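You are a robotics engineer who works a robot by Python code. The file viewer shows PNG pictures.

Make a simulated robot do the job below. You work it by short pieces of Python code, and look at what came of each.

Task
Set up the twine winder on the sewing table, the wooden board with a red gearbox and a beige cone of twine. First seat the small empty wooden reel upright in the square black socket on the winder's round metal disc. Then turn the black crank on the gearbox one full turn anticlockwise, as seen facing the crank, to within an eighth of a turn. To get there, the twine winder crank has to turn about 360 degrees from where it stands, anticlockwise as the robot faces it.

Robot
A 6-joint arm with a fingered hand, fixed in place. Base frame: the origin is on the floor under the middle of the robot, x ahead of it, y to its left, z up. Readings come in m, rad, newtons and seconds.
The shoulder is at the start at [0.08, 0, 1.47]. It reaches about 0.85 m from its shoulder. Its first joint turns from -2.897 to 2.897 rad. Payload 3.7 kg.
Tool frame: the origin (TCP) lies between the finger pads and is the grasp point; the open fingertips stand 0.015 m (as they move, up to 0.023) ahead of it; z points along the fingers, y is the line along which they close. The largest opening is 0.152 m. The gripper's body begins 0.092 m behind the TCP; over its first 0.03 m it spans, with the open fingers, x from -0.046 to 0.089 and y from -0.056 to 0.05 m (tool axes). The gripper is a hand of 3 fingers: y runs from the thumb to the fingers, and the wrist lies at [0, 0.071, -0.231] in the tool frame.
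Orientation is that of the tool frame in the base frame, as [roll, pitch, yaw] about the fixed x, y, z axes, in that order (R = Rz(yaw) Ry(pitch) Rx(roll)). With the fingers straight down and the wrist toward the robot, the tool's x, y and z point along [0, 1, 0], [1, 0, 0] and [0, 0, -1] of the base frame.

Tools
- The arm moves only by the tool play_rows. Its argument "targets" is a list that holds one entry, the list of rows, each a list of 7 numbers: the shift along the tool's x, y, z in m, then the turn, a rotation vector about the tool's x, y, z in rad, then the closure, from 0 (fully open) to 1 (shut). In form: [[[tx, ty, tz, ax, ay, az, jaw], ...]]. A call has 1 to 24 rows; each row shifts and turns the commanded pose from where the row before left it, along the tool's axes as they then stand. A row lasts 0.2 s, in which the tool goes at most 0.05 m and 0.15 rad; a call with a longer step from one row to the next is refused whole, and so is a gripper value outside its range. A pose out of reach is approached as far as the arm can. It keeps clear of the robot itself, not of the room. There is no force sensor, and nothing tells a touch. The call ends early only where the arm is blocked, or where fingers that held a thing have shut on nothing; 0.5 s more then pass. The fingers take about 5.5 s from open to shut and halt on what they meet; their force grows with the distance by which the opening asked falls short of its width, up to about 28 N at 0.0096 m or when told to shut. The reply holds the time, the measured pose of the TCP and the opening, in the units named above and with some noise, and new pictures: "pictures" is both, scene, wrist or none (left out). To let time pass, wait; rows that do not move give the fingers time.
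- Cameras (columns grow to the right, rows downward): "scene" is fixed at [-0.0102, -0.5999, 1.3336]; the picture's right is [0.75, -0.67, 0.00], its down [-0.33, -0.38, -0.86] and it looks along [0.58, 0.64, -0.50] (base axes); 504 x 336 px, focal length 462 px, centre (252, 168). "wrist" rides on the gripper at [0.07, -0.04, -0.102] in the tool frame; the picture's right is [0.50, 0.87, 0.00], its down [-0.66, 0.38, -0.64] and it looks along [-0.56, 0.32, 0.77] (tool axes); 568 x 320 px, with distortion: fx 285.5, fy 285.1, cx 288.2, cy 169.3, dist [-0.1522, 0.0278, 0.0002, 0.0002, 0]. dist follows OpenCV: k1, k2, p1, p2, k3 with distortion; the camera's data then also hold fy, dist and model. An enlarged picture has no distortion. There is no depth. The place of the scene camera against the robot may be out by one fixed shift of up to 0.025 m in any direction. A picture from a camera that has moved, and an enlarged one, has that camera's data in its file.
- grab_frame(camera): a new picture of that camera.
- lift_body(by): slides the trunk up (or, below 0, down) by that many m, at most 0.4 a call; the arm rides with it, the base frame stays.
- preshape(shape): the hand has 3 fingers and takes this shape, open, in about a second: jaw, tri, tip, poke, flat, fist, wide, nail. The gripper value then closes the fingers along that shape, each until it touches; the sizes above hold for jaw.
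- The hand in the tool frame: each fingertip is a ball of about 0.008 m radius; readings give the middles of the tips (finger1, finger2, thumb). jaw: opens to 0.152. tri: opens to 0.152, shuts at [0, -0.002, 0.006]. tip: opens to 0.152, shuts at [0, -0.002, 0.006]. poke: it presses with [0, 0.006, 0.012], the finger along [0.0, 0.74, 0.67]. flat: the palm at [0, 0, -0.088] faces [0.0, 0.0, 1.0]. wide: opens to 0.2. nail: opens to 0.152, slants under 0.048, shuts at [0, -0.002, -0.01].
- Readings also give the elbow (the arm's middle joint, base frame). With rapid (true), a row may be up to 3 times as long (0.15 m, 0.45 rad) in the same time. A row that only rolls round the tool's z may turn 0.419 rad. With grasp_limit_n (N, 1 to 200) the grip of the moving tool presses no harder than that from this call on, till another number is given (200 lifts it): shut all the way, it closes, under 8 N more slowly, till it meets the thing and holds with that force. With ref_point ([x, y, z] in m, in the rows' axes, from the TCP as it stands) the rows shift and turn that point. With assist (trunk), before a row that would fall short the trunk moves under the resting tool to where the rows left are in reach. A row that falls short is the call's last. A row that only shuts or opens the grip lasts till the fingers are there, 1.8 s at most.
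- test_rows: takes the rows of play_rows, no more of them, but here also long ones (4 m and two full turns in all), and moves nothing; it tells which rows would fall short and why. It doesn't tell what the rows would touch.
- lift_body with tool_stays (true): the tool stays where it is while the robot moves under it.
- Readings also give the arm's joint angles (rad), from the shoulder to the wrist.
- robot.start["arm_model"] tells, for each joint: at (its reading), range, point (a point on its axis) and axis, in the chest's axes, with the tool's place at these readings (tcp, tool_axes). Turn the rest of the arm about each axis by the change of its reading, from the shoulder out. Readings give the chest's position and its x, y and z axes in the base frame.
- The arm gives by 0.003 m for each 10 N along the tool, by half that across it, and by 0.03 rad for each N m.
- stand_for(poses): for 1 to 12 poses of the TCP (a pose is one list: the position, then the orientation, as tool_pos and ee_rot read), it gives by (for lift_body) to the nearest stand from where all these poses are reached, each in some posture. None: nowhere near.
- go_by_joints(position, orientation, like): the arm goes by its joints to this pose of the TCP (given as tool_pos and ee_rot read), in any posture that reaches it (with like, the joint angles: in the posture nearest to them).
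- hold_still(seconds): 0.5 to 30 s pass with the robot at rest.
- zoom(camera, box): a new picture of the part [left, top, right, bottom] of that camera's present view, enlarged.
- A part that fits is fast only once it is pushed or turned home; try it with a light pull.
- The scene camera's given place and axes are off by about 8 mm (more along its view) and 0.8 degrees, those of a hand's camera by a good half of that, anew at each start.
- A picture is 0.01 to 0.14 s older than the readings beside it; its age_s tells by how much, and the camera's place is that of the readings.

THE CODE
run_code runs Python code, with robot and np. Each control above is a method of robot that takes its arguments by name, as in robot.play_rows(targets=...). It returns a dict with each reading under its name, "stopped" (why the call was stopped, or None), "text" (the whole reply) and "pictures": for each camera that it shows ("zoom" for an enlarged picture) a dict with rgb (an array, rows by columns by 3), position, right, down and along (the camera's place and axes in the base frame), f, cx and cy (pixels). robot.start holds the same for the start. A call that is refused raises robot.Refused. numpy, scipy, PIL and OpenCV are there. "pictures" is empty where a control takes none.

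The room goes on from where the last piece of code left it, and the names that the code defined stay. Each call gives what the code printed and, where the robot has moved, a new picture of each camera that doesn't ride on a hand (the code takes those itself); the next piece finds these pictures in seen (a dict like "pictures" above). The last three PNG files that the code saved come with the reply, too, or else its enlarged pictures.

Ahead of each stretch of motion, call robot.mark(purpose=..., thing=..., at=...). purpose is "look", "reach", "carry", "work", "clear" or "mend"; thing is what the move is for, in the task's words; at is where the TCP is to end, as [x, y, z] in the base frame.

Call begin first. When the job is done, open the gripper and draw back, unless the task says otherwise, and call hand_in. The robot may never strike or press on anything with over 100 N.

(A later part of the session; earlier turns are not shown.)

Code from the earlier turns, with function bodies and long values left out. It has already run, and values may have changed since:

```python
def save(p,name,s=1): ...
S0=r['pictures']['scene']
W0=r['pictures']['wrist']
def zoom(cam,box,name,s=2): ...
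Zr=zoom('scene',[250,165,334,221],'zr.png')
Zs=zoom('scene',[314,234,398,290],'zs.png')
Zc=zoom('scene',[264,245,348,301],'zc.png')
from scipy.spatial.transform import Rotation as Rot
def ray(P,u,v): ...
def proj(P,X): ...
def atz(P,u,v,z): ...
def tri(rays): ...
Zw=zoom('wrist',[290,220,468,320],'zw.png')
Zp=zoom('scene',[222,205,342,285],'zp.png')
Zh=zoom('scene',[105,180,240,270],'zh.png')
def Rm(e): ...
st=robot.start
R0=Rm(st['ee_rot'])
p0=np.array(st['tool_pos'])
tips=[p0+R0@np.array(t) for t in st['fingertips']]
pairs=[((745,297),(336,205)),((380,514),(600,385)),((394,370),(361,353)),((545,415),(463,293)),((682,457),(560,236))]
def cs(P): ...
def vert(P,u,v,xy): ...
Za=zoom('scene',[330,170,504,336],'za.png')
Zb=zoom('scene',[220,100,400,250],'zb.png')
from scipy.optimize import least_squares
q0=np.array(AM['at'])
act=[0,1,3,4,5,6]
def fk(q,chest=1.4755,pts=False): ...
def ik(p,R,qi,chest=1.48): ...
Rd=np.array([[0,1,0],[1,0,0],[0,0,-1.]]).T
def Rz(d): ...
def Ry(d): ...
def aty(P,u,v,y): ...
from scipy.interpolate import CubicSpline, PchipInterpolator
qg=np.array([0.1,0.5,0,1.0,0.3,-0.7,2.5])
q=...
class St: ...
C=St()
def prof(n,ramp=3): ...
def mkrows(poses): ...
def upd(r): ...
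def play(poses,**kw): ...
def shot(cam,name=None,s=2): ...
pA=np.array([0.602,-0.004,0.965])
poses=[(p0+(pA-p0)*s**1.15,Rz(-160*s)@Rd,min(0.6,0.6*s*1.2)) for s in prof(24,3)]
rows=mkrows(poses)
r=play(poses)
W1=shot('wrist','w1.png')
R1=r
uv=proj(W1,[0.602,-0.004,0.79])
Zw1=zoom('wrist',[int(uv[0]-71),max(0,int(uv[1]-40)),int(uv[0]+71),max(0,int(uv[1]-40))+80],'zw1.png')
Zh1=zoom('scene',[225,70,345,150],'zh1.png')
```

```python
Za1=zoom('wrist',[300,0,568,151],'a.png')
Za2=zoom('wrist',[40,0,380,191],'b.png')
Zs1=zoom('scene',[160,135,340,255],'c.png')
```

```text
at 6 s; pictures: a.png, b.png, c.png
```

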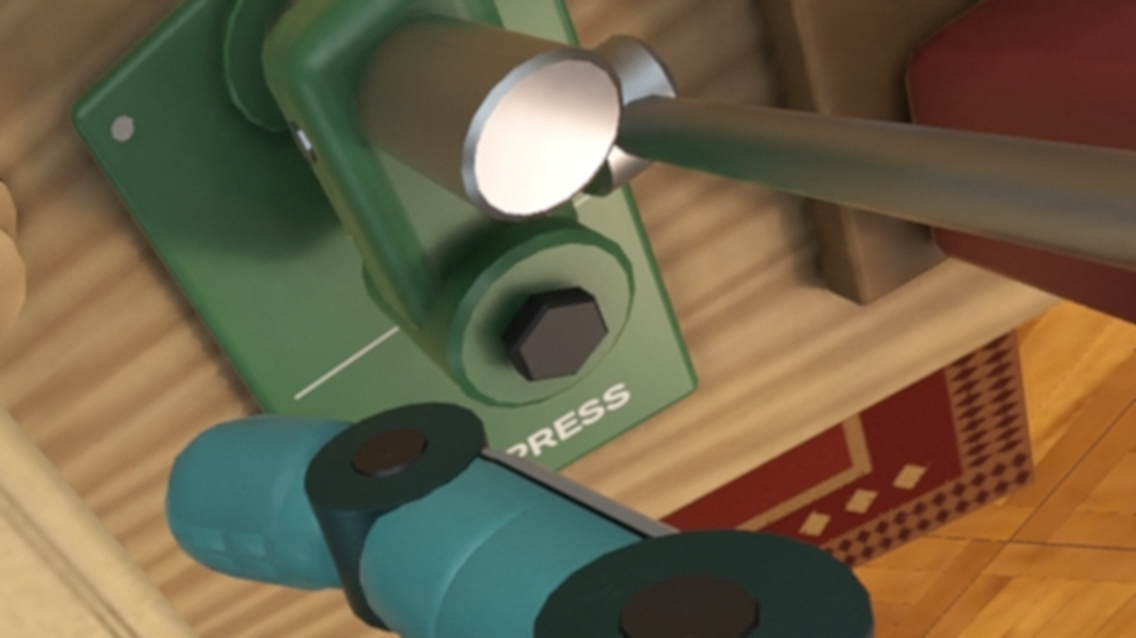

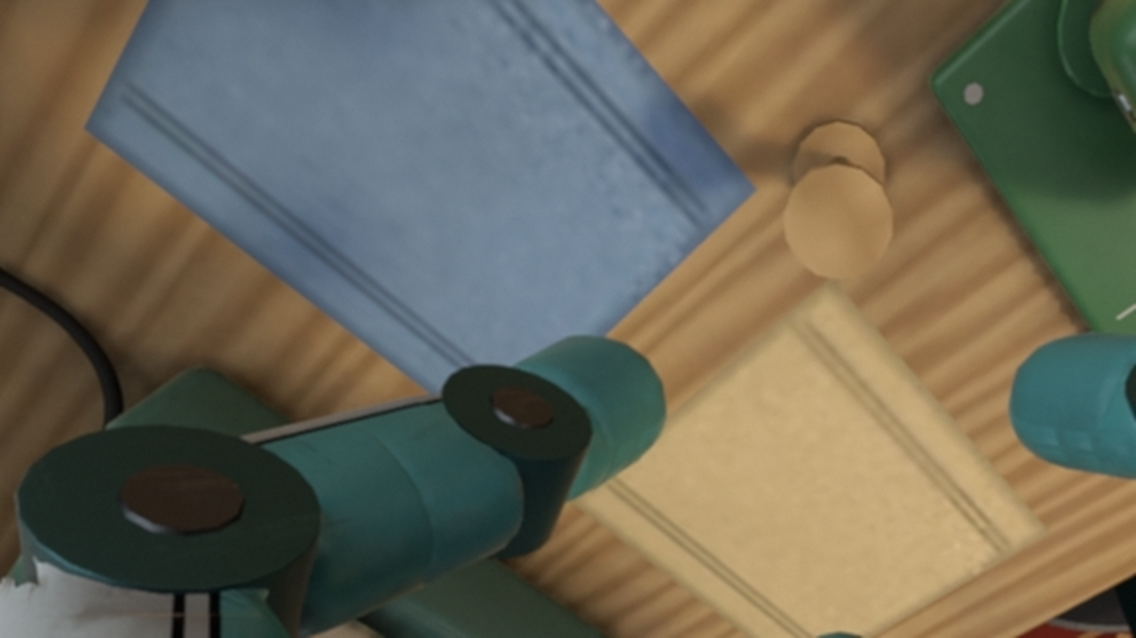

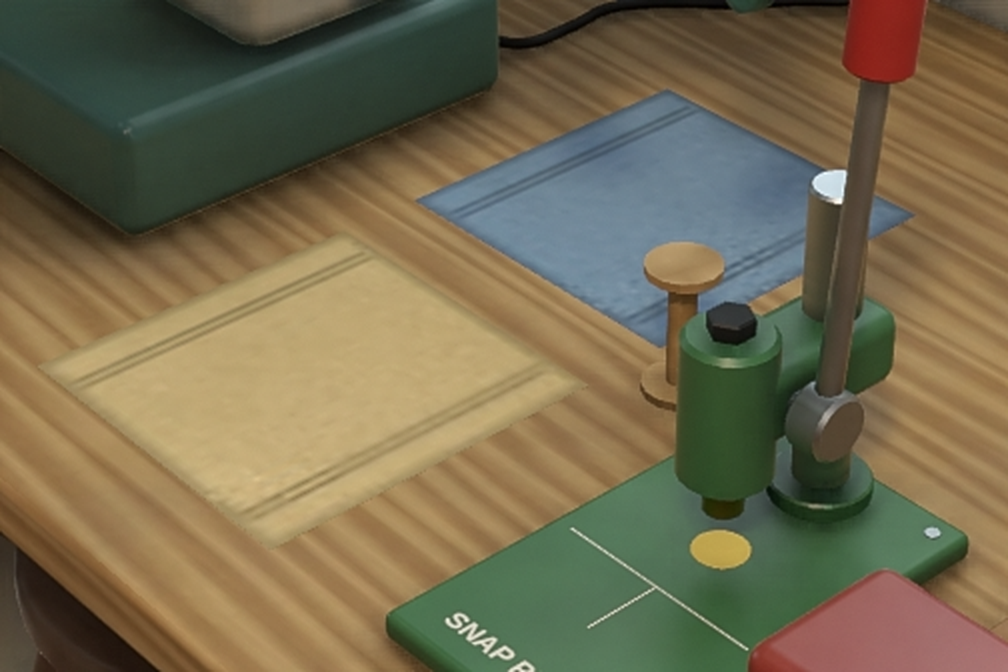

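```python
OBS={}  # name -> list of (pic, u, v, sigma in rad)
def add(n,P,u,v,s=2,sig=0.0015): OBS.setdefault(n,[]).append((P,u/s,v/s,sig))
KN=[]
def isw(P): return np.linalg.norm(np.array(P['position'])-S0['position'])>1e-3
def cor(P,x=None):
    x=CAL if x is None else x
    c=x[6:12] if isw(P) else x[:6]
    M=np.array([P['right'],P['down'],P['along']]).T
    Q=dict(P);Q['position']=P['position']+M@c[:3];M=M@Rot.from_rotvec(c[3:]).as_matrix()
    Q['right'],Q['down'],Q['along']=M.T;return Q
for i,(a,b) in enumerate(pairs): add(f'm{i}',Zw,*a);add(f'm{i}',Zp,*b)
add('m0',Za1,296,398)
add('bolt',Za1,562,337,sig=.003);add('bolt',Zr,488,311)
add('coltop',Za1,546,136);add('coltop',Zr,722,35,sig=.002)
add('reeltop',Zw1,538,325);add('reeltop',Zr,386,204)
add('reelbot',Zw1,540,192);add('reelbot',Zr,377,458,sig=.002)
add('blueA',Zw1,328,240);add('blueA',Zr,334,386)
add('blueC',Za2,86,127);add('blueC',Zs1,667,90)
add('yelA',Za2,830,279,sig=.003);add('yelA',Zr,181,466)
add('yelB',Za2,1048,531,sig=.003);add('yelB',Zs1,272,548);add('yelB',W0,826,337,sig=.008)
add('boardL',Za1,864,304,sig=.004);add('boardL',Zc,217,472,sig=.003)
t1=[np.array(R1['tool_pos'])+Rm(R1['ee_rot'])@np.array(t) for t in R1['fingertips']]
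for P,X,uv,sg in [(Zh,tips[0],(475,259),.002),(Zh,tips[1],(796,521),.002),(Zh,tips[2],(190,602),.002),(Zh1,t1[1],(323,471),.0015),(Zh1,t1[0],(575,529),.0015),(Zh1,t1[2],(551,403),.0015),
    (W1,t1[0],(738,220),.008),(W1,t1[1],(571,418),.008),(W1,t1[2],(402,220),.008),(W0,tips[0],(945,120),.01),(W0,tips[1],(572,511),.01),(W0,tips[2],(196,121),.01)]:
    KN.append((P,X,uv[0]/2,uv[1]/2,sg))
def ba():
    global CAL,PTS
    names=[n for n in OBS if len(OBS[n])>1]
    X0=[tri([ray(P,u,v) for P,u,v,s in OBS[n]])[0] for n in names]
    def f(x):
        r=[x[:3]/.012,x[3:6]/.014,x[6:9]/.005,x[9:12]/.008]
        for i,n in enumerate(names):
            for P,u,v,s in OBS[n]: r.append((proj(cor(P,x),x[12+3*i:15+3*i])-[u,v])/P['f']/(np.hypot(s,.002) if isw(P) else s*.6))
        for P,X,u,v,s in KN: r.append((proj(cor(P,x),X)-[u,v])/P['f']/s)
        return np.concatenate(r)
    s=least_squares(f,np.r_[np.zeros(12),np.ravel(X0)],loss='soft_l1',x_scale=0.01)
    CAL=s.x[:12];PTS={n:s.x[12+3*i:15+3*i] for i,n in enumerate(names)}
    print(CAL,'rms',np.sqrt(np.mean(s.fun**2)))
    for n in names: print(n,PTS[n],tri([ray(cor(P),u,v) for P,u,v,s in OBS[n]])[1])
    print([np.round((proj(cor(P),X)-[u,v])/P['f']*np.linalg.norm(X-P['position'])*1000,1).tolist() for P,X,u,v,s in KN])
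ba()
```

```text
[ 0.0019 -0.0164 -0.0171 -0.0001 -0.0035  0.0001  0.0016  0.0006  0.0091
 -0.002   0.0021  0.0014] rms 0.5712305498678514
m0 [ 0.5024 -0.0542  0.7714] [0.0001, 0.0001, 0.0002]
m1 [ 0.5023 -0.1436  0.7713] [0.0, 0.0]
m2 [ 0.4693 -0.0989  0.7716] [0.0002, 0.0002]
m3 [ 0.5022 -0.0989  0.7712] [0.0001, 0.0001]
m4 [ 0.5347 -0.099   0.7711] [0.0001, 0.0001]
bolt [ 0.5352 -0.099   0.8729] [0.0002, 0.0002]
coltop [ 0.5867 -0.0992  0.9042] [0.0001, 0.0001]
reeltop [ 0.6072 -0.0055  0.8197] [0.0001, 0.0001]
reelbot [ 0.6075 -0.0057  0.7632] [0.0003, 0.0003]
blueA [0.6213 0.0207 0.7604] [0.0001, 0.0001]
blueC [0.7796 0.1774 0.7625] [0.0, 0.0]
yelA [0.5811 0.0213 0.7601] [0.0006, 0.0006]
yelB [0.4224 0.0218 0.7594] [0.0004, 0.0005, 0.0003]
boardL [ 0.4216 -0.1945  0.7734] [0.0003, 0.0003]
[[-1.2, 0.9], [-1.4, 0.2], [0.3, -0.9], [0.9, -1.0], [-0.4, -0.9], [-0.5, 1.4], [-0.4, 0.7], [0.9, -1.1], [2.2, 0.4], [-0.6, -1.0], [-2.6, -0.8], [-4.0, -0.1]]
at 6 s; pictures: none, as the robot has not moved
```

```python
def atx(P,u,v,x):
    o,d=ray(P,u,v); return o+d*(x-o[0])/d[0]
Q=cor(Zr);dd=(PTS['reeltop']-Q['position'])@Q['along'];print('flange',174/2/Q['f']*dd,'core',63/2/Q['f']*dd,'thick',18/2/Q['f']*dd/.84)
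Q=cor(Za)
print('board corners',atz(Q,283/2,617/2,.76),atz(Q,109/2,487/2,.76),atz(Q,283/2,596/2,.774),atz(Q,110/2,464/2,.774))
print('flower base',atz(Q,357/2,640/2,.76))
for z in (0.79,0.793,0.796):
    print(z,[atz(cor(Zs),u/2,v/2,z) for u,v in [(433,149),(657,286),(485,410)]])
for y in (-0.315,-0.325,-0.335):
    print(y,'bar',aty(Q,503/2,280/2,y),aty(Q,563/2,239/2,y),aty(Q,497/2,327/2,y),'post',aty(Q,560/2,271/2,y-.015),'rod',aty(Q,640/2,242/2,y-.05))
Q=cor(Zc)
for y in (-0.238,-0.241,-0.244): print(y,aty(Q,205,231,y),aty(Q,126.5,176,y),aty(Q,222,113,y),aty(Q,250,205,y))
Zf=zoom('scene',[354,200,504,300],'a.png')
Zg=zoom('scene',[272,228,422,328],'b.png')
```

```text
flange 0.03185401464593786 core 0.011533350130425777 thick 0.003922908207627815
board corners [ 0.4227 -0.2923  0.76  ] [ 0.4209 -0.1949  0.76  ] [ 0.4206 -0.2928  0.774 ] [ 0.4206 -0.1952  0.774 ]
flower base [ 0.4359 -0.3195  0.76  ]
0.79 [array([ 0.5749, -0.2207,  0.79  ]), array([ 0.5746, -0.2635,  0.79  ]), array([ 0.533, -0.263,  0.79 ])]
0.793 [array([ 0.5718, -0.2228,  0.793 ]), array([ 0.5715, -0.2653,  0.793 ]), array([ 0.5301, -0.2649,  0.793 ])]
0.796 [array([ 0.5686, -0.2248,  0.796 ]), array([ 0.5684, -0.2671,  0.796 ]), array([ 0.5272, -0.2667,  0.796 ])]
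-0.315 bar [ 0.5081 -0.315   0.9003] [ 0.5486 -0.315   0.8991] [ 0.5097 -0.315   0.8761] post [ 0.5221 -0.33    0.9062] rod [ 0.5077 -0.365   0.9477]
-0.325 bar [ 0.4901 -0.325   0.916 ] [ 0.5293 -0.325   0.9148] [ 0.4917 -0.325   0.8926] post [ 0.5027 -0.34    0.9225] rod [ 0.4861 -0.375   0.9647]
-0.335 bar [ 0.4722 -0.335   0.9316] [ 0.51   -0.335   0.9305] [ 0.4738 -0.335   0.9091] post [ 0.4833 -0.35    0.9388] rod [ 0.4645 -0.385   0.9816]
-0.238 [ 0.4132 -0.238   0.8125] [ 0.3809 -0.238   0.8527] [ 0.4169 -0.238   0.8527] [ 0.4314 -0.238   0.8105]
-0.241 [ 0.4097 -0.241   0.817 ] [ 0.3777 -0.241   0.8568] [ 0.4134 -0.241   0.8568] [ 0.4278 -0.241   0.815 ]
-0.244 [ 0.4062 -0.244   0.8214] [ 0.3745 -0.244   0.8609] [ 0.4099 -0.244   0.8609] [ 0.4241 -0.244   0.8194]
at 6 s; pictures: a.png, b.png
```

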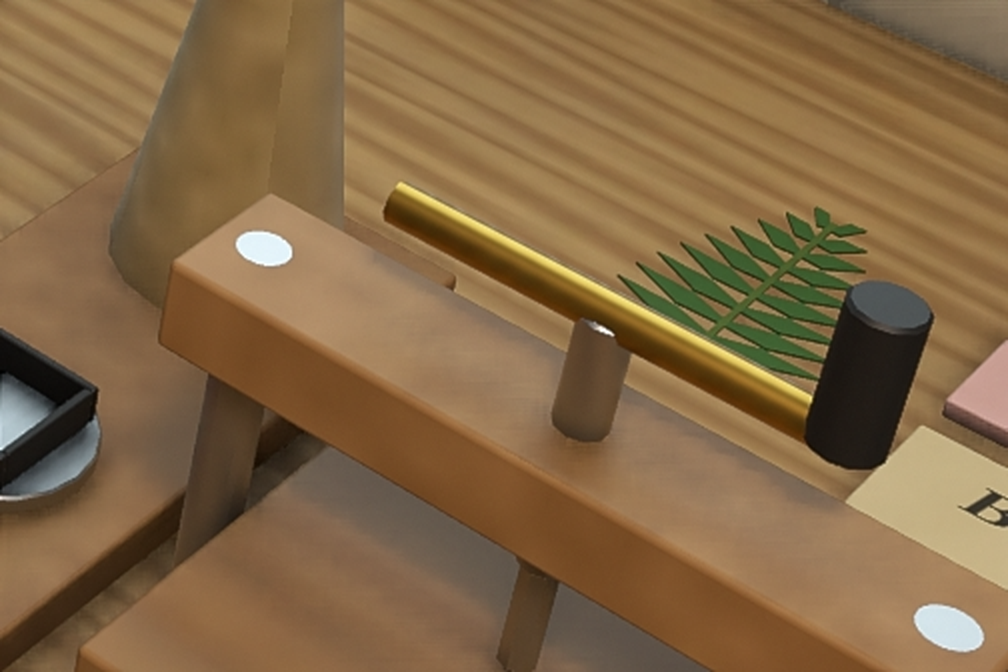

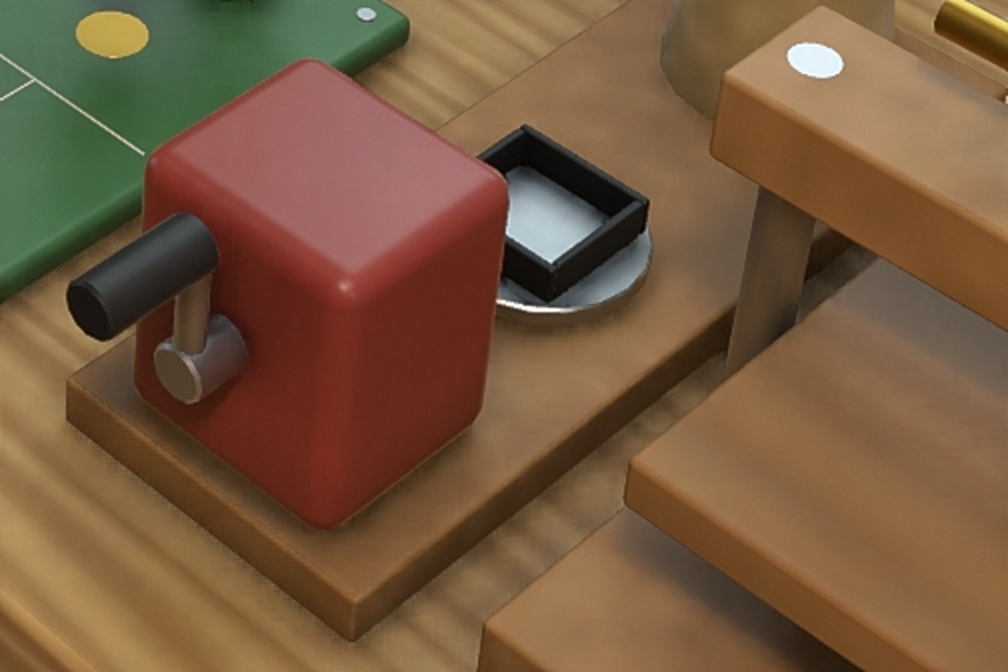

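```python
robot.mark(purpose='reach',thing='small empty wooden reel',at=[0.607,-0.006,0.824])
r=robot.lift_body(by=-0.133);upd(r);print(r['text'])
W2=shot('wrist');R2=r
Zw2=zoom('wrist',[160,70,416,214],'a.png')
Zr2=zoom('scene',[240,155,324,211],'b.png')
for t in r['fingertips']:
    X=C.p+C.R@np.array(t);print(X,proj(cor(Zr2),X)*2,proj(cor(Zw2),X)*2)
print(proj(cor(Zw2),PTS['reeltop'])*2,proj(cor(Zw2),PTS['reelbot'])*2)
```

```text
time_s: 8.1
tool_pos: [0.6018, -0.0059, 0.8312]
ee_rot: [-3.139, -0.002, -1.224]
width: 0.0603
shape: jaw
fingertips: [[0.0326, 0.0195, 0.0065], [-0.0331, 0.0189, 0.0061], [0.0001, -0.0382, 0.0061]]
joint angles: [0.063, 0.494, 0.0, 1.223, 0.293, -1.079, 2.677]
elbow: [0.2719, -0.0114, 1.0548]
trunk travel left (down, up): [-0.698, 0.142]
chest position: [0.0005, -0.0002, 1.3424]
chest axes: [[1.0, 0.0, 0.0], [0.0, 1.0, 0.0], [0.0, 0.0, 1.0]]
[ 0.5946 -0.0432  0.8247] [607.3855 409.4314] [927.2971 186.2393]
[0.5728 0.0188 0.825 ] [278.9676 313.4661] [575.4723 594.3719]
[0.6378 0.007  0.8252] [576.6807 215.3823] [231.0088 182.5094]
[543.4645 287.8853] [547.803   69.1706]
at 8 s; pictures: scene, a.png, b.png
```

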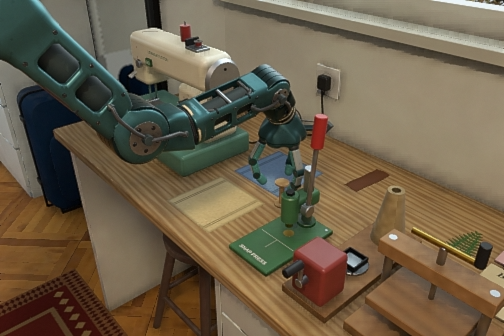

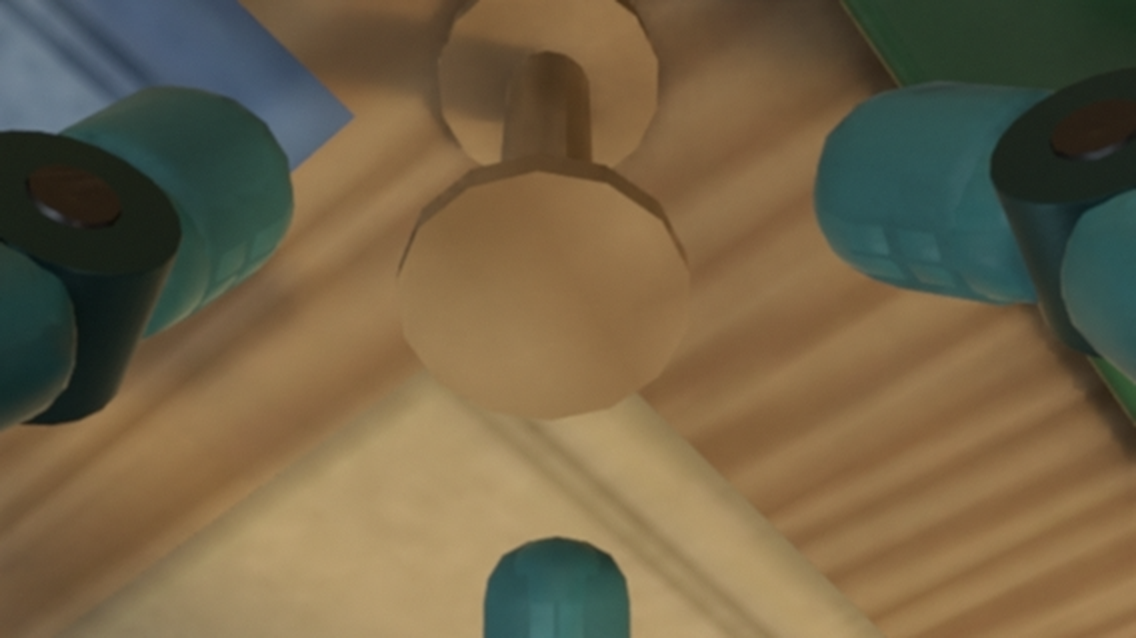

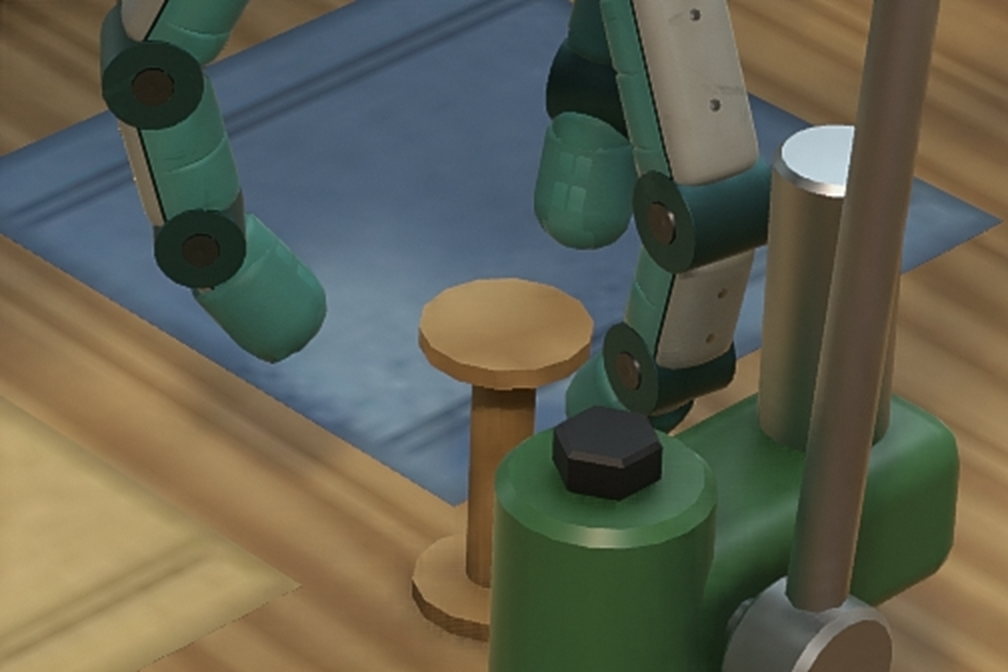

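```python
add('reeltop',Zw2,545,291);add('reelbot',Zw2,549,74);add('blueA',Zw2,354,117)
RG=Rz(-160)@Rd; pG=np.array([0.6063,-0.0067,0.8235])
r=play([((C.p+pG)/2,RG,0.64),(pG,RG,0.68),(pG,RG,1.0)],grasp_limit_n=10)
Zw3=zoom('wrist',[160,70,416,214],'a.png')
Zr3=zoom('scene',[240,155,324,211],'b.png')
```

```text
time_s: 10.7
tool_pos: [0.6079, -0.0056, 0.8228]
ee_rot: [-3.141, -0.002, -1.224]
width: 0.026
shape: jaw
fingertips: [[0.0187, 0.0106, 0.0056], [-0.0188, 0.0104, 0.006], [-0.0005, -0.02, 0.0045]]
joint angles: [0.061, 0.511, 0.0, 1.161, 0.298, -1.035, 2.663]
elbow: [0.2784, -0.0102, 1.0573]
joints allow a turn about the tool's z of: [0.175, -1.222]
trunk travel left (down, up): [-0.698, 0.142]
chest position: [0.0006, -0.0001, 1.3424]
chest axes: [[1.0, 0.0, -0.0001], [0.0, 1.0, 0.0], [0.0001, 0.0, 1.0]]
at 11 s; pictures: scene, a.png, b.png
```

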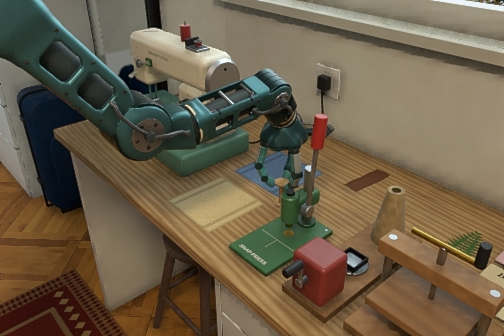

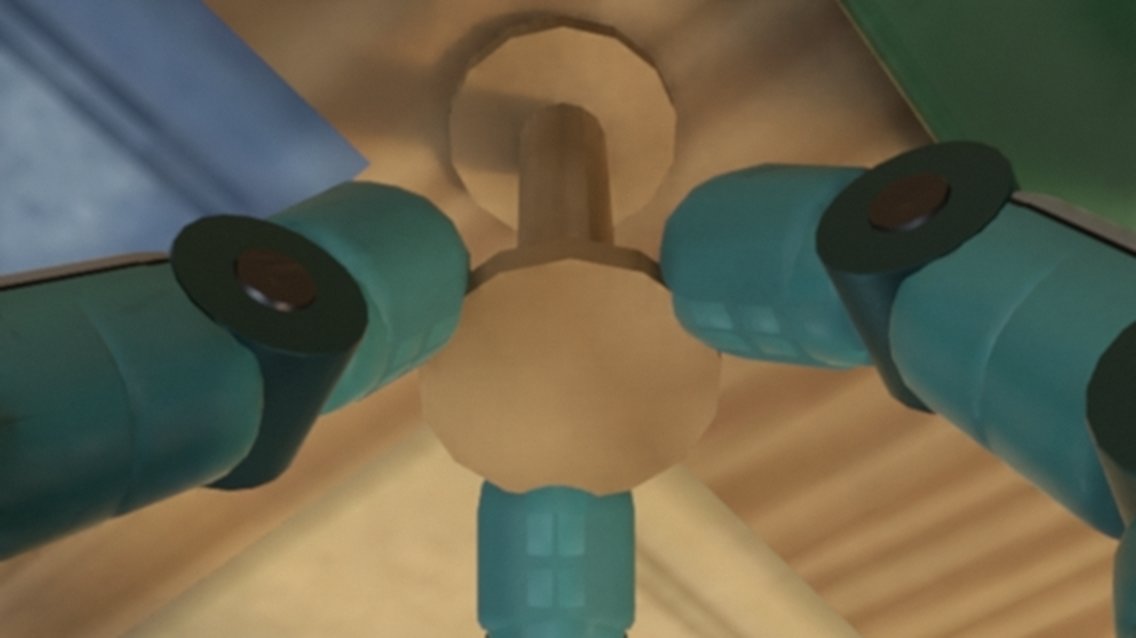

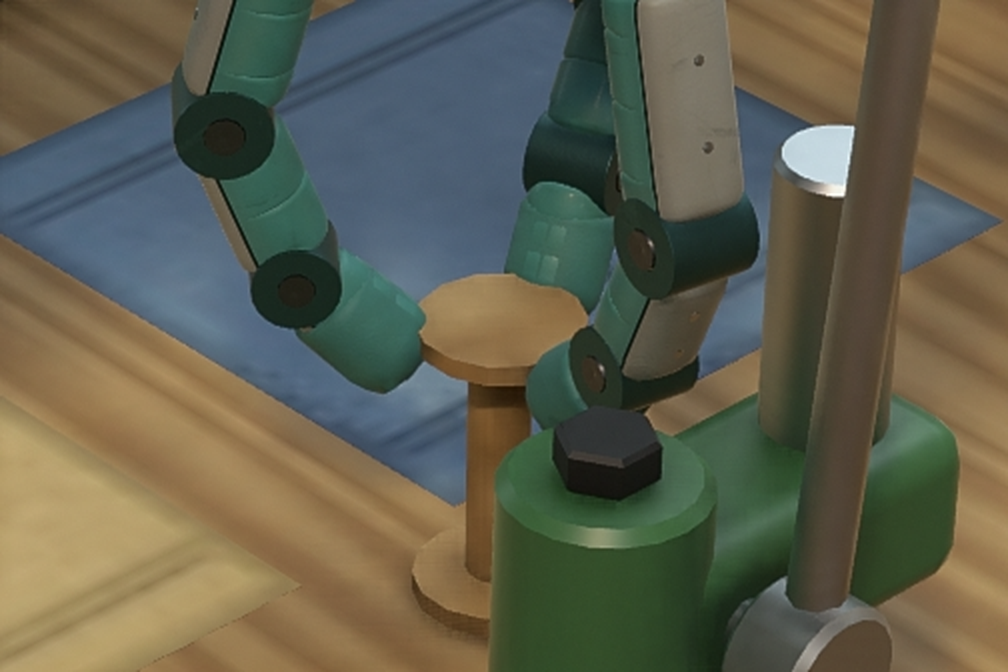

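```python
o,d1=ray(cor(Za1),320,64);o,d2=ray(cor(Za1),568,104);n=np.cross(d1,d2)
def onpl(P,u,v,o,n):
    a,d=ray(P,u,v);return a+d*((o-a)@n)/(d@n)
L1=onpl(cor(Zb),555/2,75/2,o,n);L0=onpl(cor(Zb),497/2,470/2,o,n);print('lever',L0,L1)
def dcap(X,a,b,r):
    a=np.array(a);b=np.array(b);t=np.clip((X-a)@(b-a)/((b-a)@(b-a)),0,1);return np.linalg.norm(X-a-t*(b-a))-r
def dbox(X,lo,hi):
    d=np.maximum(np.array(lo)-X,X-np.array(hi));return np.linalg.norm(np.maximum(d,0))+min(d.max(),0)
OB={'lever':lambda X:dcap(X,L0,L1,.013),'col':lambda X:dcap(X,(.587,-.099,.77),(.587,-.099,.9),.014),'head':lambda X:dbox(X,(.515,-.14,.77),(.605,-.08,.873)),
'gear':lambda X:dbox(X,(.425,-.279,.77),(.489,-.209,.858)),'cone':lambda X:dcap(X,(.672,-.244,.77),(.672,-.244,.87),.025),'bar':lambda X:dbox(X,(.505,-.53,.87),(.56,-.31,.902)),
'rod':lambda X:dcap(X,(.528,-.35,.935),(.528,-.5,.935),.012)}
def spheres(p,R,q,ch,reel=True,rad=0.022):
    S=[]
    for nm,a in (('f1',30),('f2',150),('th',270)):
        u=np.array([np.cos(np.radians(a)),np.sin(np.radians(a)),0])
        for r_,z,s in ((rad,.006,.009),(rad+.016,-.007,.011),((rad+.016+.056)/2,-.024,.01),(.056,-.041,.012),(.046,-.068,.01),(.034,-.1,.018)): S.append((nm,p+R@(u*r_+[0,0,z]),s))
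    S+=[('cam',p+R@[.074,-.043,-.108],.022),('palm',p+R@[0,0,-.125],.042),('fl',p+R@[0,.026,-.177],.04),('wr',p+R@[0,.071,-.231],.05)]
    if reel: S+=[('reel',p+R@[0,0,.058],.017)]
    P=fk(q,ch,True)[2]
    for t in np.linspace(0,1,6): S.append(('fa',P[4]+(P[5]-P[4])*t,.05))
    return S
def check(poses,ch,**kw):
    q=np.array(C.r['joint angles'])
    for p,R,j in poses:
        q,e=ik(np.array(p),R,q,ch+.004)
        m=min((f(X)-s,nm,k) for nm,X,s in spheres(np.array(p),R,q,ch,**kw) for k,f in OB.items())
        print(np.round(p,3),np.round(q[act],2),round(e,4),round(m[0],3),m[1:])
def spline(W,n,ramp=3):
    W=np.array(W);d=np.r_[0,np.cumsum(np.linalg.norm(np.diff(W,axis=0),axis=1))];c=CubicSpline(d/d[-1],W,bc_type='natural');s=prof(n,ramp);return c(s),s
W=[C.p,C.p+[-.002,.001,.025],(.575,.002,.895),(.50,-.012,.935),(.44,-.09,.955),(.437,-.17,.96),(.485,-.232,.955),(.535,-.244,.93),(.550,-.244,.895),(.551,-.244,.877)]
Pp,ss=spline(W,24,4)
poses=[(p,Rz(-160+40*s)@Rd,1.0) for p,s in zip(Pp,ss)]
check(poses+[((.551,-.244,.843),Rz(-120)@Rd,1)],1.3424)
rows=mkrows(poses);print(np.abs(rows).max(0))
print(robot.test_rows(targets=[rows])['text'])
```

```text
lever [ 0.5378 -0.143   0.8619] [ 0.5698 -0.1309  1.0278]
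[ 0.608 -0.005  0.828] [ 0.07  0.51  1.18  0.31 -1.06  2.66] 0.0 0.007 ('f1', 'head')
[ 0.607 -0.005  0.839] [ 0.07  0.51  1.22  0.31 -1.1   2.66] 0.0 0.009 ('f1', 'head')
[ 0.604 -0.004  0.855] [ 0.07  0.51  1.29  0.31 -1.17  2.66] 0.0 0.015 ('f1', 'col')
[ 0.594 -0.001  0.874] [ 0.07  0.49  1.4   0.32 -1.26  2.66] 0.0 0.019 ('f1', 'col')
[0.576 0.002 0.894] [ 0.07  0.45  1.54  0.33 -1.38  2.66] 0.0 0.033 ('f1', 'col')
[0.553 0.002 0.911] [ 0.07  0.41  1.68  0.35 -1.48  2.66] 0.0 0.05 ('f1', 'col')
[ 0.529 -0.001  0.923] [ 0.09  0.36  1.81  0.38 -1.57  2.64] 0.0 0.058 ('cam', 'lever')
[ 0.505 -0.009  0.933] [ 0.13  0.32  1.92  0.42 -1.66  2.62] 0.0 0.048 ('cam', 'lever')
[ 0.483 -0.024  0.941] [ 0.18  0.29  2.    0.47 -1.73  2.58] 0.0 0.039 ('cam', 'lever')
[ 0.465 -0.043  0.947] [ 0.25  0.27  2.06  0.54 -1.81  2.53] 0.0 0.03 ('cam', 'lever')
[ 0.45  -0.066  0.952] [ 0.34  0.27  2.09  0.6  -1.87  2.47] 0.0 0.026 ('cam', 'lever')
[ 0.439 -0.092  0.955] [ 0.42  0.28  2.09  0.67 -1.93  2.41] 0.0 0.027 ('cam', 'lever')
[ 0.433 -0.119  0.958] [ 0.5   0.3   2.06  0.72 -1.98  2.33] 0.0 0.033 ('cam', 'lever')
[ 0.433 -0.146  0.959] [ 0.57  0.34  2.    0.76 -2.01  2.26] 0.0024 0.043 ('cam', 'lever')
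[ 0.438 -0.173  0.96 ] [ 0.62  0.39  1.91  0.78 -2.01  2.17] 0.0077 0.04 ('reel', 'gear')
[ 0.449 -0.198  0.96 ] [ 0.66  0.45  1.79  0.79 -2.01  2.09] 0.0083 0.028 ('reel', 'gear')
[ 0.467 -0.219  0.958] [ 0.67  0.53  1.65  0.79 -2.01  2.01] 0.0029 0.025 ('reel', 'gear')
[ 0.49  -0.234  0.954] [ 0.67  0.61  1.5   0.77 -1.97  1.93] 0.0 0.021 ('reel', 'gear')
[ 0.515 -0.242  0.945] [ 0.65  0.68  1.32  0.75 -1.91  1.84] 0.0 0.022 ('reel', 'gear')
[ 0.536 -0.244  0.928] [ 0.63  0.74  1.15  0.73 -1.83  1.75] 0.0 0.032 ('reel', 'gear')
[ 0.547 -0.244  0.909] [ 0.62  0.77  1.01  0.71 -1.76  1.67] 0.0 0.024 ('f1', 'bar')
[ 0.55  -0.244  0.893] [ 0.61  0.78  0.92  0.7  -1.71  1.6 ] 0.0 0.022 ('f1', 'bar')
[ 0.551 -0.244  0.882] [ 0.61  0.79  0.86  0.7  -1.68  1.56] 0.0 0.019 ('f1', 'bar')
[ 0.551 -0.244  0.877] [ 0.61  0.8   0.83  0.7  -1.67  1.54] 0.0 0.018 ('f1', 'bar')
[ 0.551 -0.244  0.843] [ 0.61  0.83  0.63  0.7  -1.54  1.43] 0.0 0.007 ('f2', 'gear')
[0.0274 0.0261 0.0205 0.0006 0.002  0.0349 1.    ]
would fall short: row 14, 15 (row 14: joint 5 at its end (1 is at the shoulder); short by 0.01 m and 0.017 rad; another posture of the arm reaches the last pose; with assist the robot looks for a place from which the rows are in reach)
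fingertips at the last pose, as now bent (base frame): [[0.563, -0.263, 0.871], [0.53, -0.244, 0.871], [0.561, -0.227, 0.872]]
at 11 s; pictures: scene
```

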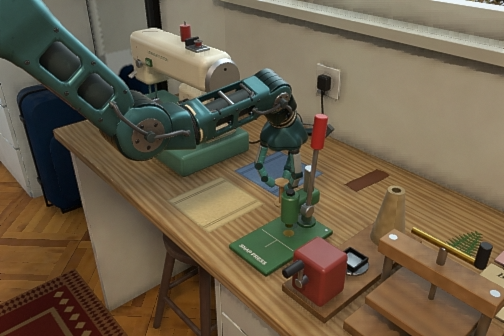

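```python
def sm(x):
    x=np.clip(x,0,1);return x*x*(3-2*x)
poses=[(p,Rz(-160+40*sm((s-.55)/.45))@Rd,1.0) for p,s in zip(Pp,ss)]
check(poses,1.3424)
rows=mkrows(poses);print(np.abs(rows).max(0))
print(robot.test_rows(targets=[rows])['text'])
```

```text
[ 0.608 -0.005  0.828] [ 0.06  0.51  1.18  0.3  -1.06  2.67] 0.0 0.007 ('f1', 'head')
[ 0.607 -0.005  0.839] [ 0.06  0.51  1.22  0.29 -1.1   2.68] 0.0 0.009 ('f1', 'head')
[ 0.604 -0.004  0.855] [ 0.06  0.5   1.3   0.28 -1.16  2.7 ] 0.0 0.015 ('f1', 'col')
[ 0.594 -0.001  0.874] [ 0.06  0.48  1.41  0.27 -1.25  2.74] 0.0 0.019 ('f1', 'col')
[0.576 0.002 0.894] [ 0.05  0.44  1.56  0.26 -1.35  2.77] 0.0 0.036 ('f1', 'col')
[0.553 0.002 0.911] [ 0.05  0.39  1.7   0.26 -1.45  2.79] 0.0 0.052 ('f1', 'head')
[ 0.529 -0.001  0.923] [ 0.07  0.35  1.84  0.26 -1.53  2.81] 0.0 0.044 ('cam', 'lever')
[ 0.505 -0.009  0.933] [ 0.09  0.3   1.95  0.28 -1.6   2.8 ] 0.0 0.033 ('cam', 'lever')
[ 0.483 -0.024  0.941] [ 0.14  0.26  2.04  0.31 -1.67  2.78] 0.0 0.025 ('cam', 'lever')
[ 0.465 -0.043  0.947] [ 0.21  0.24  2.11  0.35 -1.72  2.75] 0.0 0.023 ('cam', 'lever')
[ 0.45  -0.066  0.952] [ 0.29  0.23  2.15  0.4  -1.77  2.71] 0.0 0.028 ('cam', 'lever')
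[ 0.439 -0.092  0.955] [ 0.38  0.23  2.17  0.45 -1.81  2.66] 0.0 0.04 ('cam', 'lever')
[ 0.433 -0.119  0.958] [ 0.46  0.25  2.15  0.5  -1.84  2.61] 0.0 0.056 ('cam', 'lever')
[ 0.433 -0.146  0.959] [ 0.54  0.28  2.1   0.56 -1.86  2.54] 0.0 0.054 ('th', 'lever')
[ 0.438 -0.173  0.96 ] [ 0.6   0.34  2.01  0.62 -1.88  2.44] 0.0 0.04 ('reel', 'gear')
[ 0.449 -0.198  0.96 ] [ 0.65  0.41  1.89  0.68 -1.9   2.32] 0.0 0.028 ('reel', 'gear')
[ 0.467 -0.219  0.958] [ 0.67  0.49  1.73  0.72 -1.91  2.19] 0.0 0.025 ('reel', 'gear')
[ 0.49  -0.234  0.954] [ 0.67  0.58  1.55  0.74 -1.9   2.05] 0.0 0.021 ('reel', 'gear')
[ 0.515 -0.242  0.945] [ 0.65  0.66  1.36  0.74 -1.87  1.91] 0.0 0.022 ('reel', 'gear')
[ 0.536 -0.244  0.928] [ 0.63  0.73  1.16  0.73 -1.82  1.77] 0.0 0.032 ('reel', 'gear')
[ 0.547 -0.244  0.909] [ 0.62  0.77  1.01  0.71 -1.77  1.66] 0.0 0.025 ('f1', 'bar')
[ 0.55  -0.244  0.893] [ 0.61  0.79  0.91  0.7  -1.72  1.59] 0.0 0.022 ('f1', 'bar')
[ 0.551 -0.244  0.882] [ 0.61  0.79  0.85  0.7  -1.69  1.56] 0.0 0.019 ('f1', 'bar')
[ 0.551 -0.244  0.877] [ 0.61  0.8   0.83  0.7  -1.67  1.54] 0.0 0.018 ('f1', 'bar')
[0.0279 0.0253 0.0205 0.0006 0.002  0.1159 1.    ]
every row is in reach
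fingertips at the last pose, as now bent (base frame): [[0.563, -0.263, 0.871], [0.53, -0.244, 0.871], [0.562, -0.227, 0.872]]
at 11 s; pictures: scene
```

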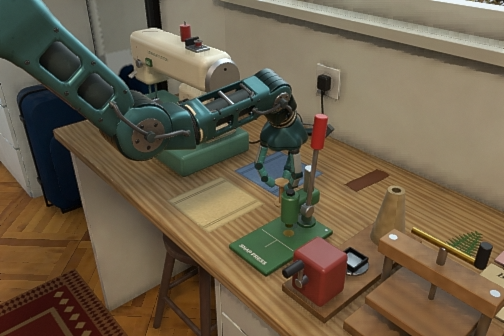

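```python
robot.mark(purpose='carry',thing='small empty wooden reel',at=[0.551,-0.244,0.843])
r=play(poses);R4=r
W4=shot('wrist','w.png')
Zw4=zoom('wrist',[160,40,416,184],'a.png')
Zs4=zoom('scene',[300,200,420,280],'b.png')
```

```text
time_s: 16.0
tool_pos: [0.5519, -0.2426, 0.8768]
ee_rot: [-3.14, 0.003, -0.52]
width: 0.027
shape: jaw
fingertips: [[0.0187, 0.0106, 0.0056], [-0.0188, 0.0104, 0.006], [-0.0006, -0.0203, 0.0045]]
joint angles: [0.611, 0.808, 0.0, 0.803, 0.7, -1.665, 1.527]
elbow: [0.3034, -0.1561, 1.1281]
joints allow a turn about the tool's z of: [1.396, -0.349]
trunk travel left (down, up): [-0.698, 0.142]
chest position: [0.0005, -0.0002, 1.3424]
chest axes: [[1.0, 0.0, 0.0], [0.0, 1.0, 0.0001], [0.0, -0.0001, 1.0]]
at 16 s; pictures: scene, w.png, a.png, b.png
```

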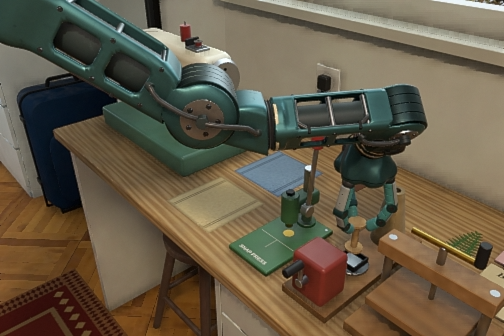

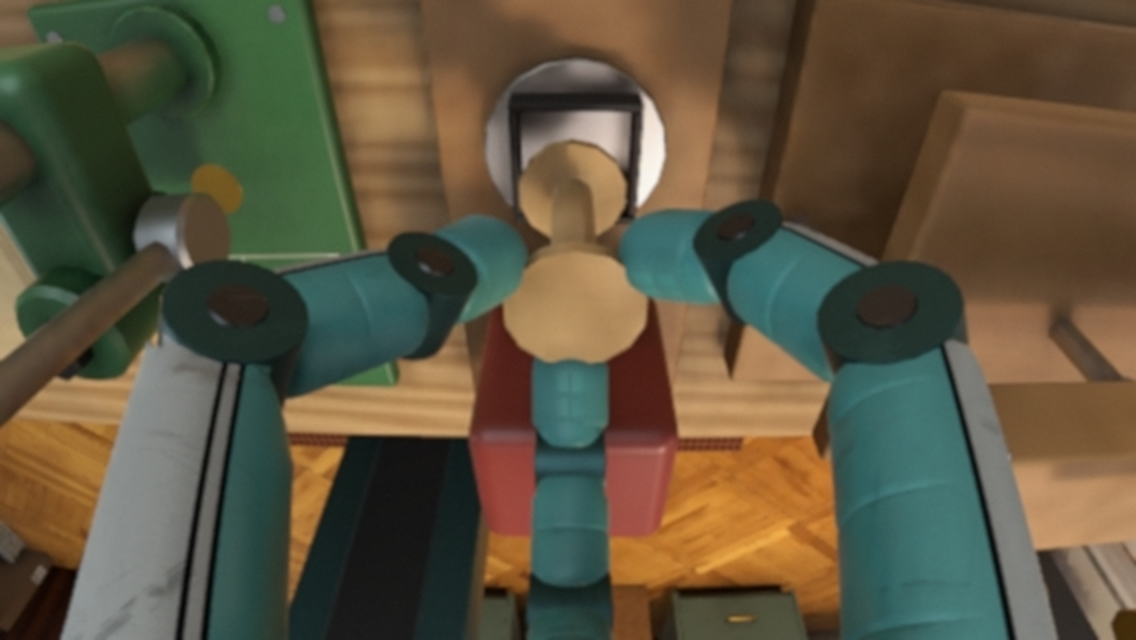

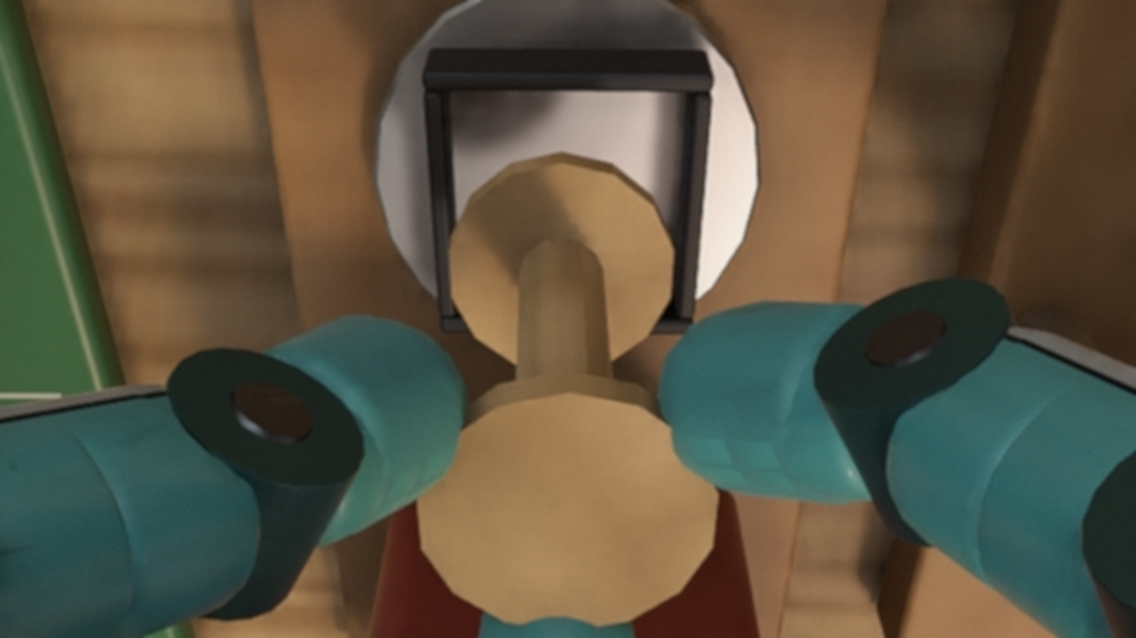

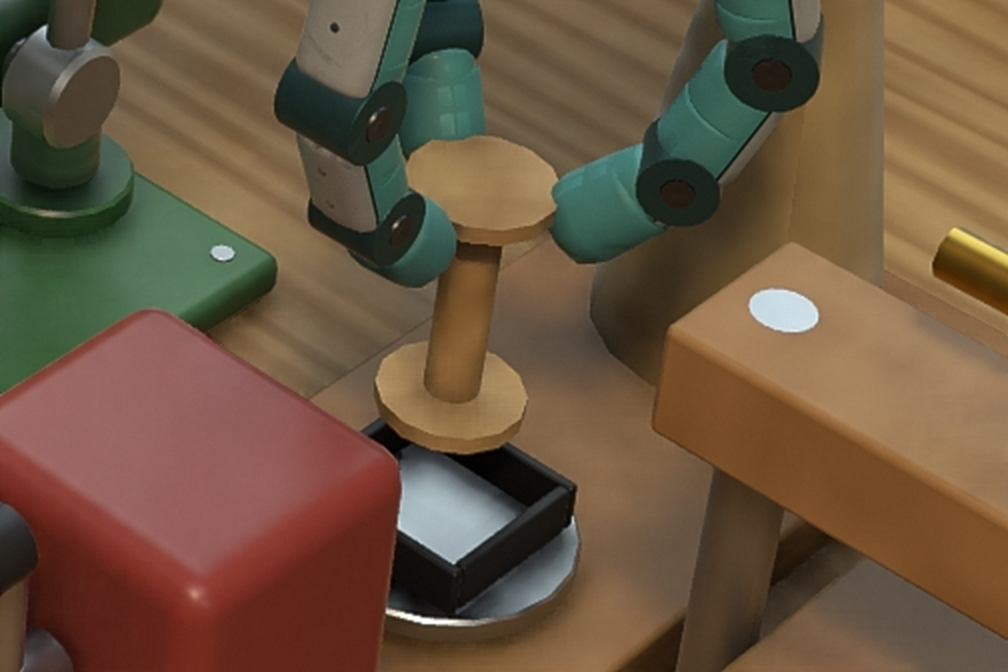

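```python
add('sFL',Zw4,423,77);add('sFL',Zs,433,149)
add('sFR',Zw4,714,78);add('sFR',Zs,657,286)
add('sNR',Zw4,693,333);add('sNR',Zs,483,411)
add('hb',Zw4,561,268);add('hb',Zs4,451,390)
add('ht',Zw4,568,514);add('ht',Zs4,481,183)
add('m4',W4,216,190,sig=.003);add('screw',W4,277,14,sig=.003);add('screw',Zs4,222,253)
ba()
sc=(PTS['sFL']+PTS['sNR'])/2;print('socket',sc,'bottom flange',PTS['hb'],'top',PTS['ht'])
Q=cor(W4)
print('gear top corners',[atz(Q,u/2,v/2,.856) for u,v in [(474,440),(675,442),(487,534),(661,536)]])
print('bar',[atz(Q,u/2,v/2,.90) for u,v in [(1020,460),(1040,548)]],atz(Q,500,192,.876))
print('table edge',atz(Q,200,218,.76),atz(Q,370,218,.76))
```

```text
[ 0.002  -0.0138 -0.0182  0.003  -0.0036  0.0003  0.0011  0.0001  0.0086
 -0.0047  0.0027  0.0025] rms 0.5429119411020371
m0 [ 0.5023 -0.0542  0.7718] [0.0004, 0.0001, 0.0004]
m1 [ 0.5021 -0.144   0.7719] [0.0001, 0.0001]
m2 [ 0.4691 -0.0992  0.772 ] [0.0002, 0.0002]
m3 [ 0.502  -0.0992  0.7718] [0.0001, 0.0001]
m4 [ 0.5342 -0.0993  0.7719] [0.0003, 0.0002, 0.0003]
bolt [ 0.5353 -0.0989  0.873 ] [0.0002, 0.0002]
coltop [ 0.587  -0.0991  0.9043] [0.0001, 0.0001]
reeltop [ 0.6074 -0.0055  0.8202] [0.0001, 0.0002, 0.0001]
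reelbot [ 0.6076 -0.0055  0.7641] [0.0003, 0.0002, 0.0001]
blueA [0.6209 0.0208 0.7622] [0.0004, 0.0006, 0.0009]
blueC [0.7788 0.1759 0.7648] [0.0004, 0.0004]
yelA [0.5812 0.0214 0.7607] [0.0006, 0.0006]
yelB [0.4223 0.0219 0.7598] [0.0002, 0.0005, 0.0005]
boardL [ 0.4213 -0.1946  0.7735] [0.0002, 0.0002]
sFL [ 0.5704 -0.2235  0.7943] [0.0001, 0.0001]
sFR [ 0.5704 -0.2661  0.794 ] [0.0, 0.0]
sNR [ 0.5286 -0.266   0.7942] [0.0002, 0.0002]
hb [ 0.5515 -0.2438  0.8171] [0.0, 0.0]
ht [ 0.5505 -0.2447  0.873 ] [0.0, 0.0]
screw [ 0.5979 -0.1451  0.7729] [0.0002, 0.0002]
[[-1.1, 1.3], [-1.3, 0.2], [0.5, -0.9], [0.8, -0.5], [-0.6, -0.5], [-0.7, 2.0], [-0.1, 1.0], [1.3, -1.1], [2.7, 0.7], [-0.4, -0.6], [-2.1, -0.9], [-3.4, 0.4]]
socket [ 0.5495 -0.2447  0.7943] bottom flange [ 0.5515 -0.2438  0.8171] top [ 0.5505 -0.2447  0.873 ]
gear top corners [array([ 0.4843, -0.2123,  0.856 ]), array([ 0.4836, -0.2772,  0.856 ]), array([ 0.4259, -0.2105,  0.856 ]), array([ 0.4248, -0.2792,  0.856 ])]
bar [array([ 0.5278, -0.35  ,  0.9   ]), array([ 0.4824, -0.3856,  0.9   ])] [ 0.5293 -0.3577  0.876 ]
table edge [ 0.3694 -0.1424  0.76  ] [ 0.3707 -0.3422  0.76  ]
at 16 s; pictures: none, as the robot has not moved
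```

```python
pS=C.p.copy();RS=C.R.copy();dxy=np.array([-0.002,-0.0009,0])
r=play([(pS+dxy*a+[0,0,-z],RS,1.0) for a,z in ((.4,.005),(.9,.012),(1,.0175))])
Zw5=zoom('wrist',[160,40,416,184],'a.png')
Zs5=zoom('scene',[314,224,398,280],'b.png')
print(proj(cor(Zs5),[.5495,-.2447,.7996])*2,proj(cor(Zw5),[.5495,-.2447,.7996])*2,proj(cor(Zw5),PTS['sFL'])*2,proj(cor(Zw5),PTS['sFR'])*2)
```

```text
time_s: 17.1
tool_pos: [0.5502, -0.2456, 0.859]
ee_rot: [-3.14, 0.004, -0.52]
width: 0.0268
shape: jaw
fingertips: [[0.0187, 0.0106, 0.0056], [-0.0188, 0.0104, 0.006], [-0.0002, -0.02, 0.006]]
joint angles: [0.614, 0.817, 0.0, 0.716, 0.696, -1.607, 1.477]
elbow: [0.3059, -0.1587, 1.1291]
joints allow a turn about the tool's z of: [1.396, -0.175]
trunk travel left (down, up): [-0.698, 0.142]
chest position: [0.0006, -0.0002, 1.3424]
chest axes: [[1.0, 0.0, -0.0001], [0.0, 1.0, 0.0001], [0.0001, -0.0001, 1.0]]
[460.9265 368.6305] [567.3737 264.6611] [408.6165  99.3484] [728.6095 100.2643]
at 17 s; pictures: scene, a.png, b.png
```

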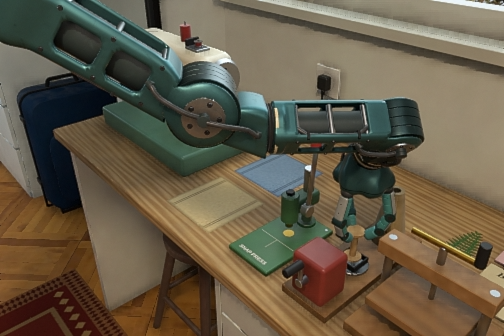

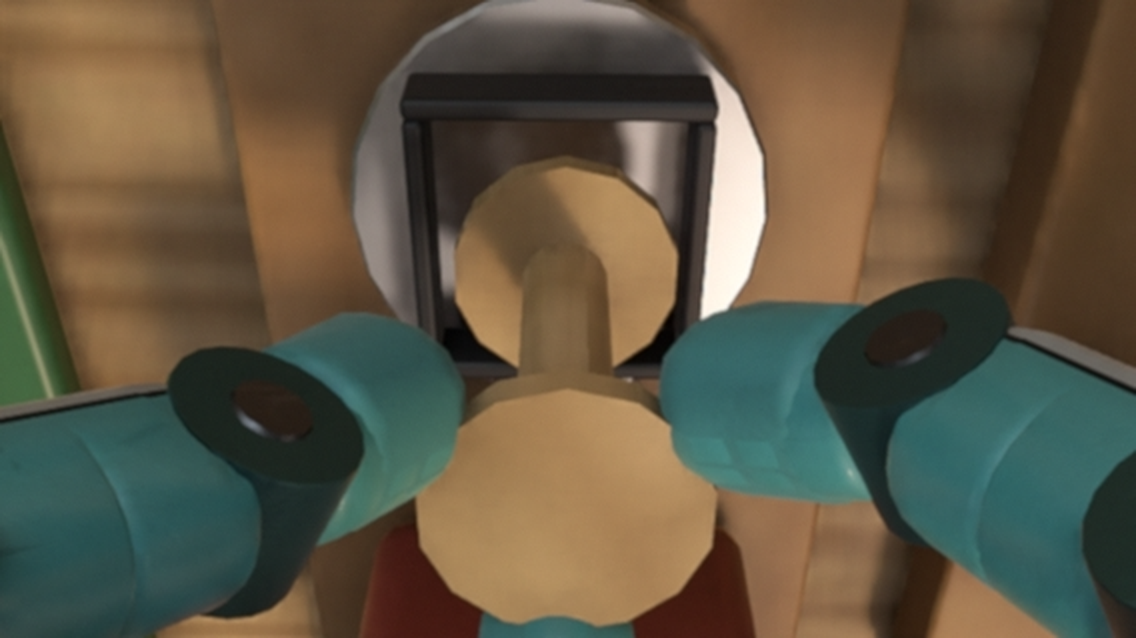

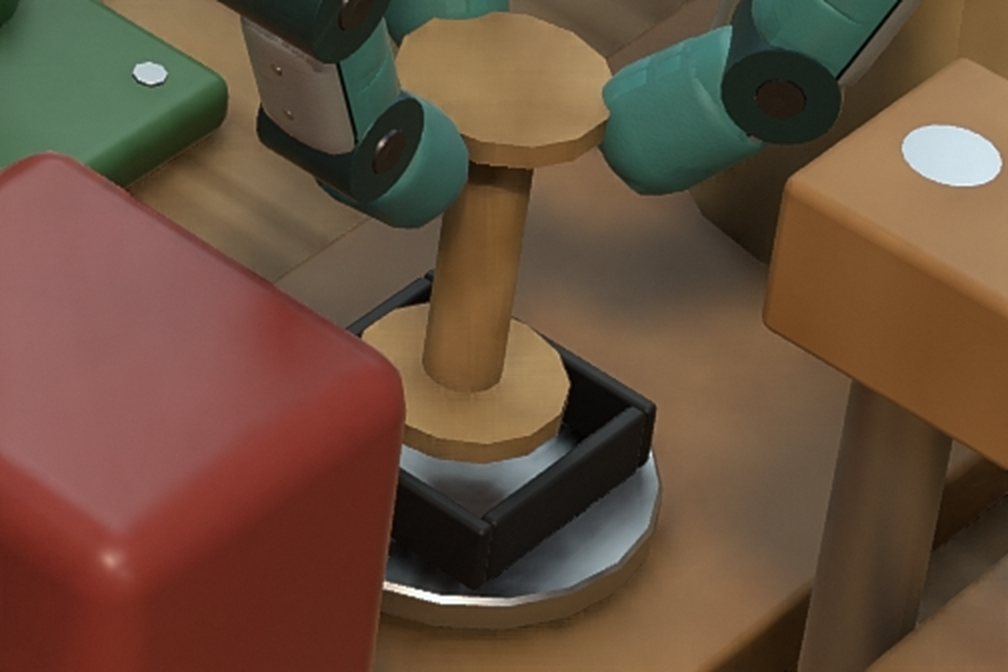

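```python
pS=C.p.copy();RS=C.R.copy();dxy=np.array([0.0002,0.0007,0])
r=play([(pS+dxy*a+[0,0,-z],RS,1.0) for a,z in ((.8,.003),(1,.008),(1,.012),(1,.0145))])
Zw6=zoom('wrist',[160,40,416,184],'a.png')
Zs6=zoom('scene',[314,224,398,280],'b.png')
for z in (.840,.842,.844): print(z,proj(cor(Zs6),[.5487,-.2453,z])*2)
```

```text
time_s: 18.4
tool_pos: [0.5512, -0.2438, 0.8452]
ee_rot: [-3.14, 0.004, -0.52]
width: 0.0267
shape: jaw
fingertips: [[0.0187, 0.0106, 0.0056], [-0.0188, 0.0104, 0.006], [-0.0002, -0.02, 0.006]]
joint angles: [0.611, 0.836, 0.0, 0.623, 0.696, -1.548, 1.431]
elbow: [0.3097, -0.1603, 1.1364]
joints allow a turn about the tool's z of: [1.396, -0.175]
trunk travel left (down, up): [-0.698, 0.142]
chest position: [0.0005, -0.0002, 1.3424]
chest axes: [[1.0, 0.0, 0.0], [0.0, 1.0, 0.0001], [0.0, -0.0001, 1.0]]
0.84 [490.0978 161.3148]
0.842 [491.5848 150.5658]
0.844 [493.0754 139.7904]
at 18 s; pictures: scene, a.png, b.png
```

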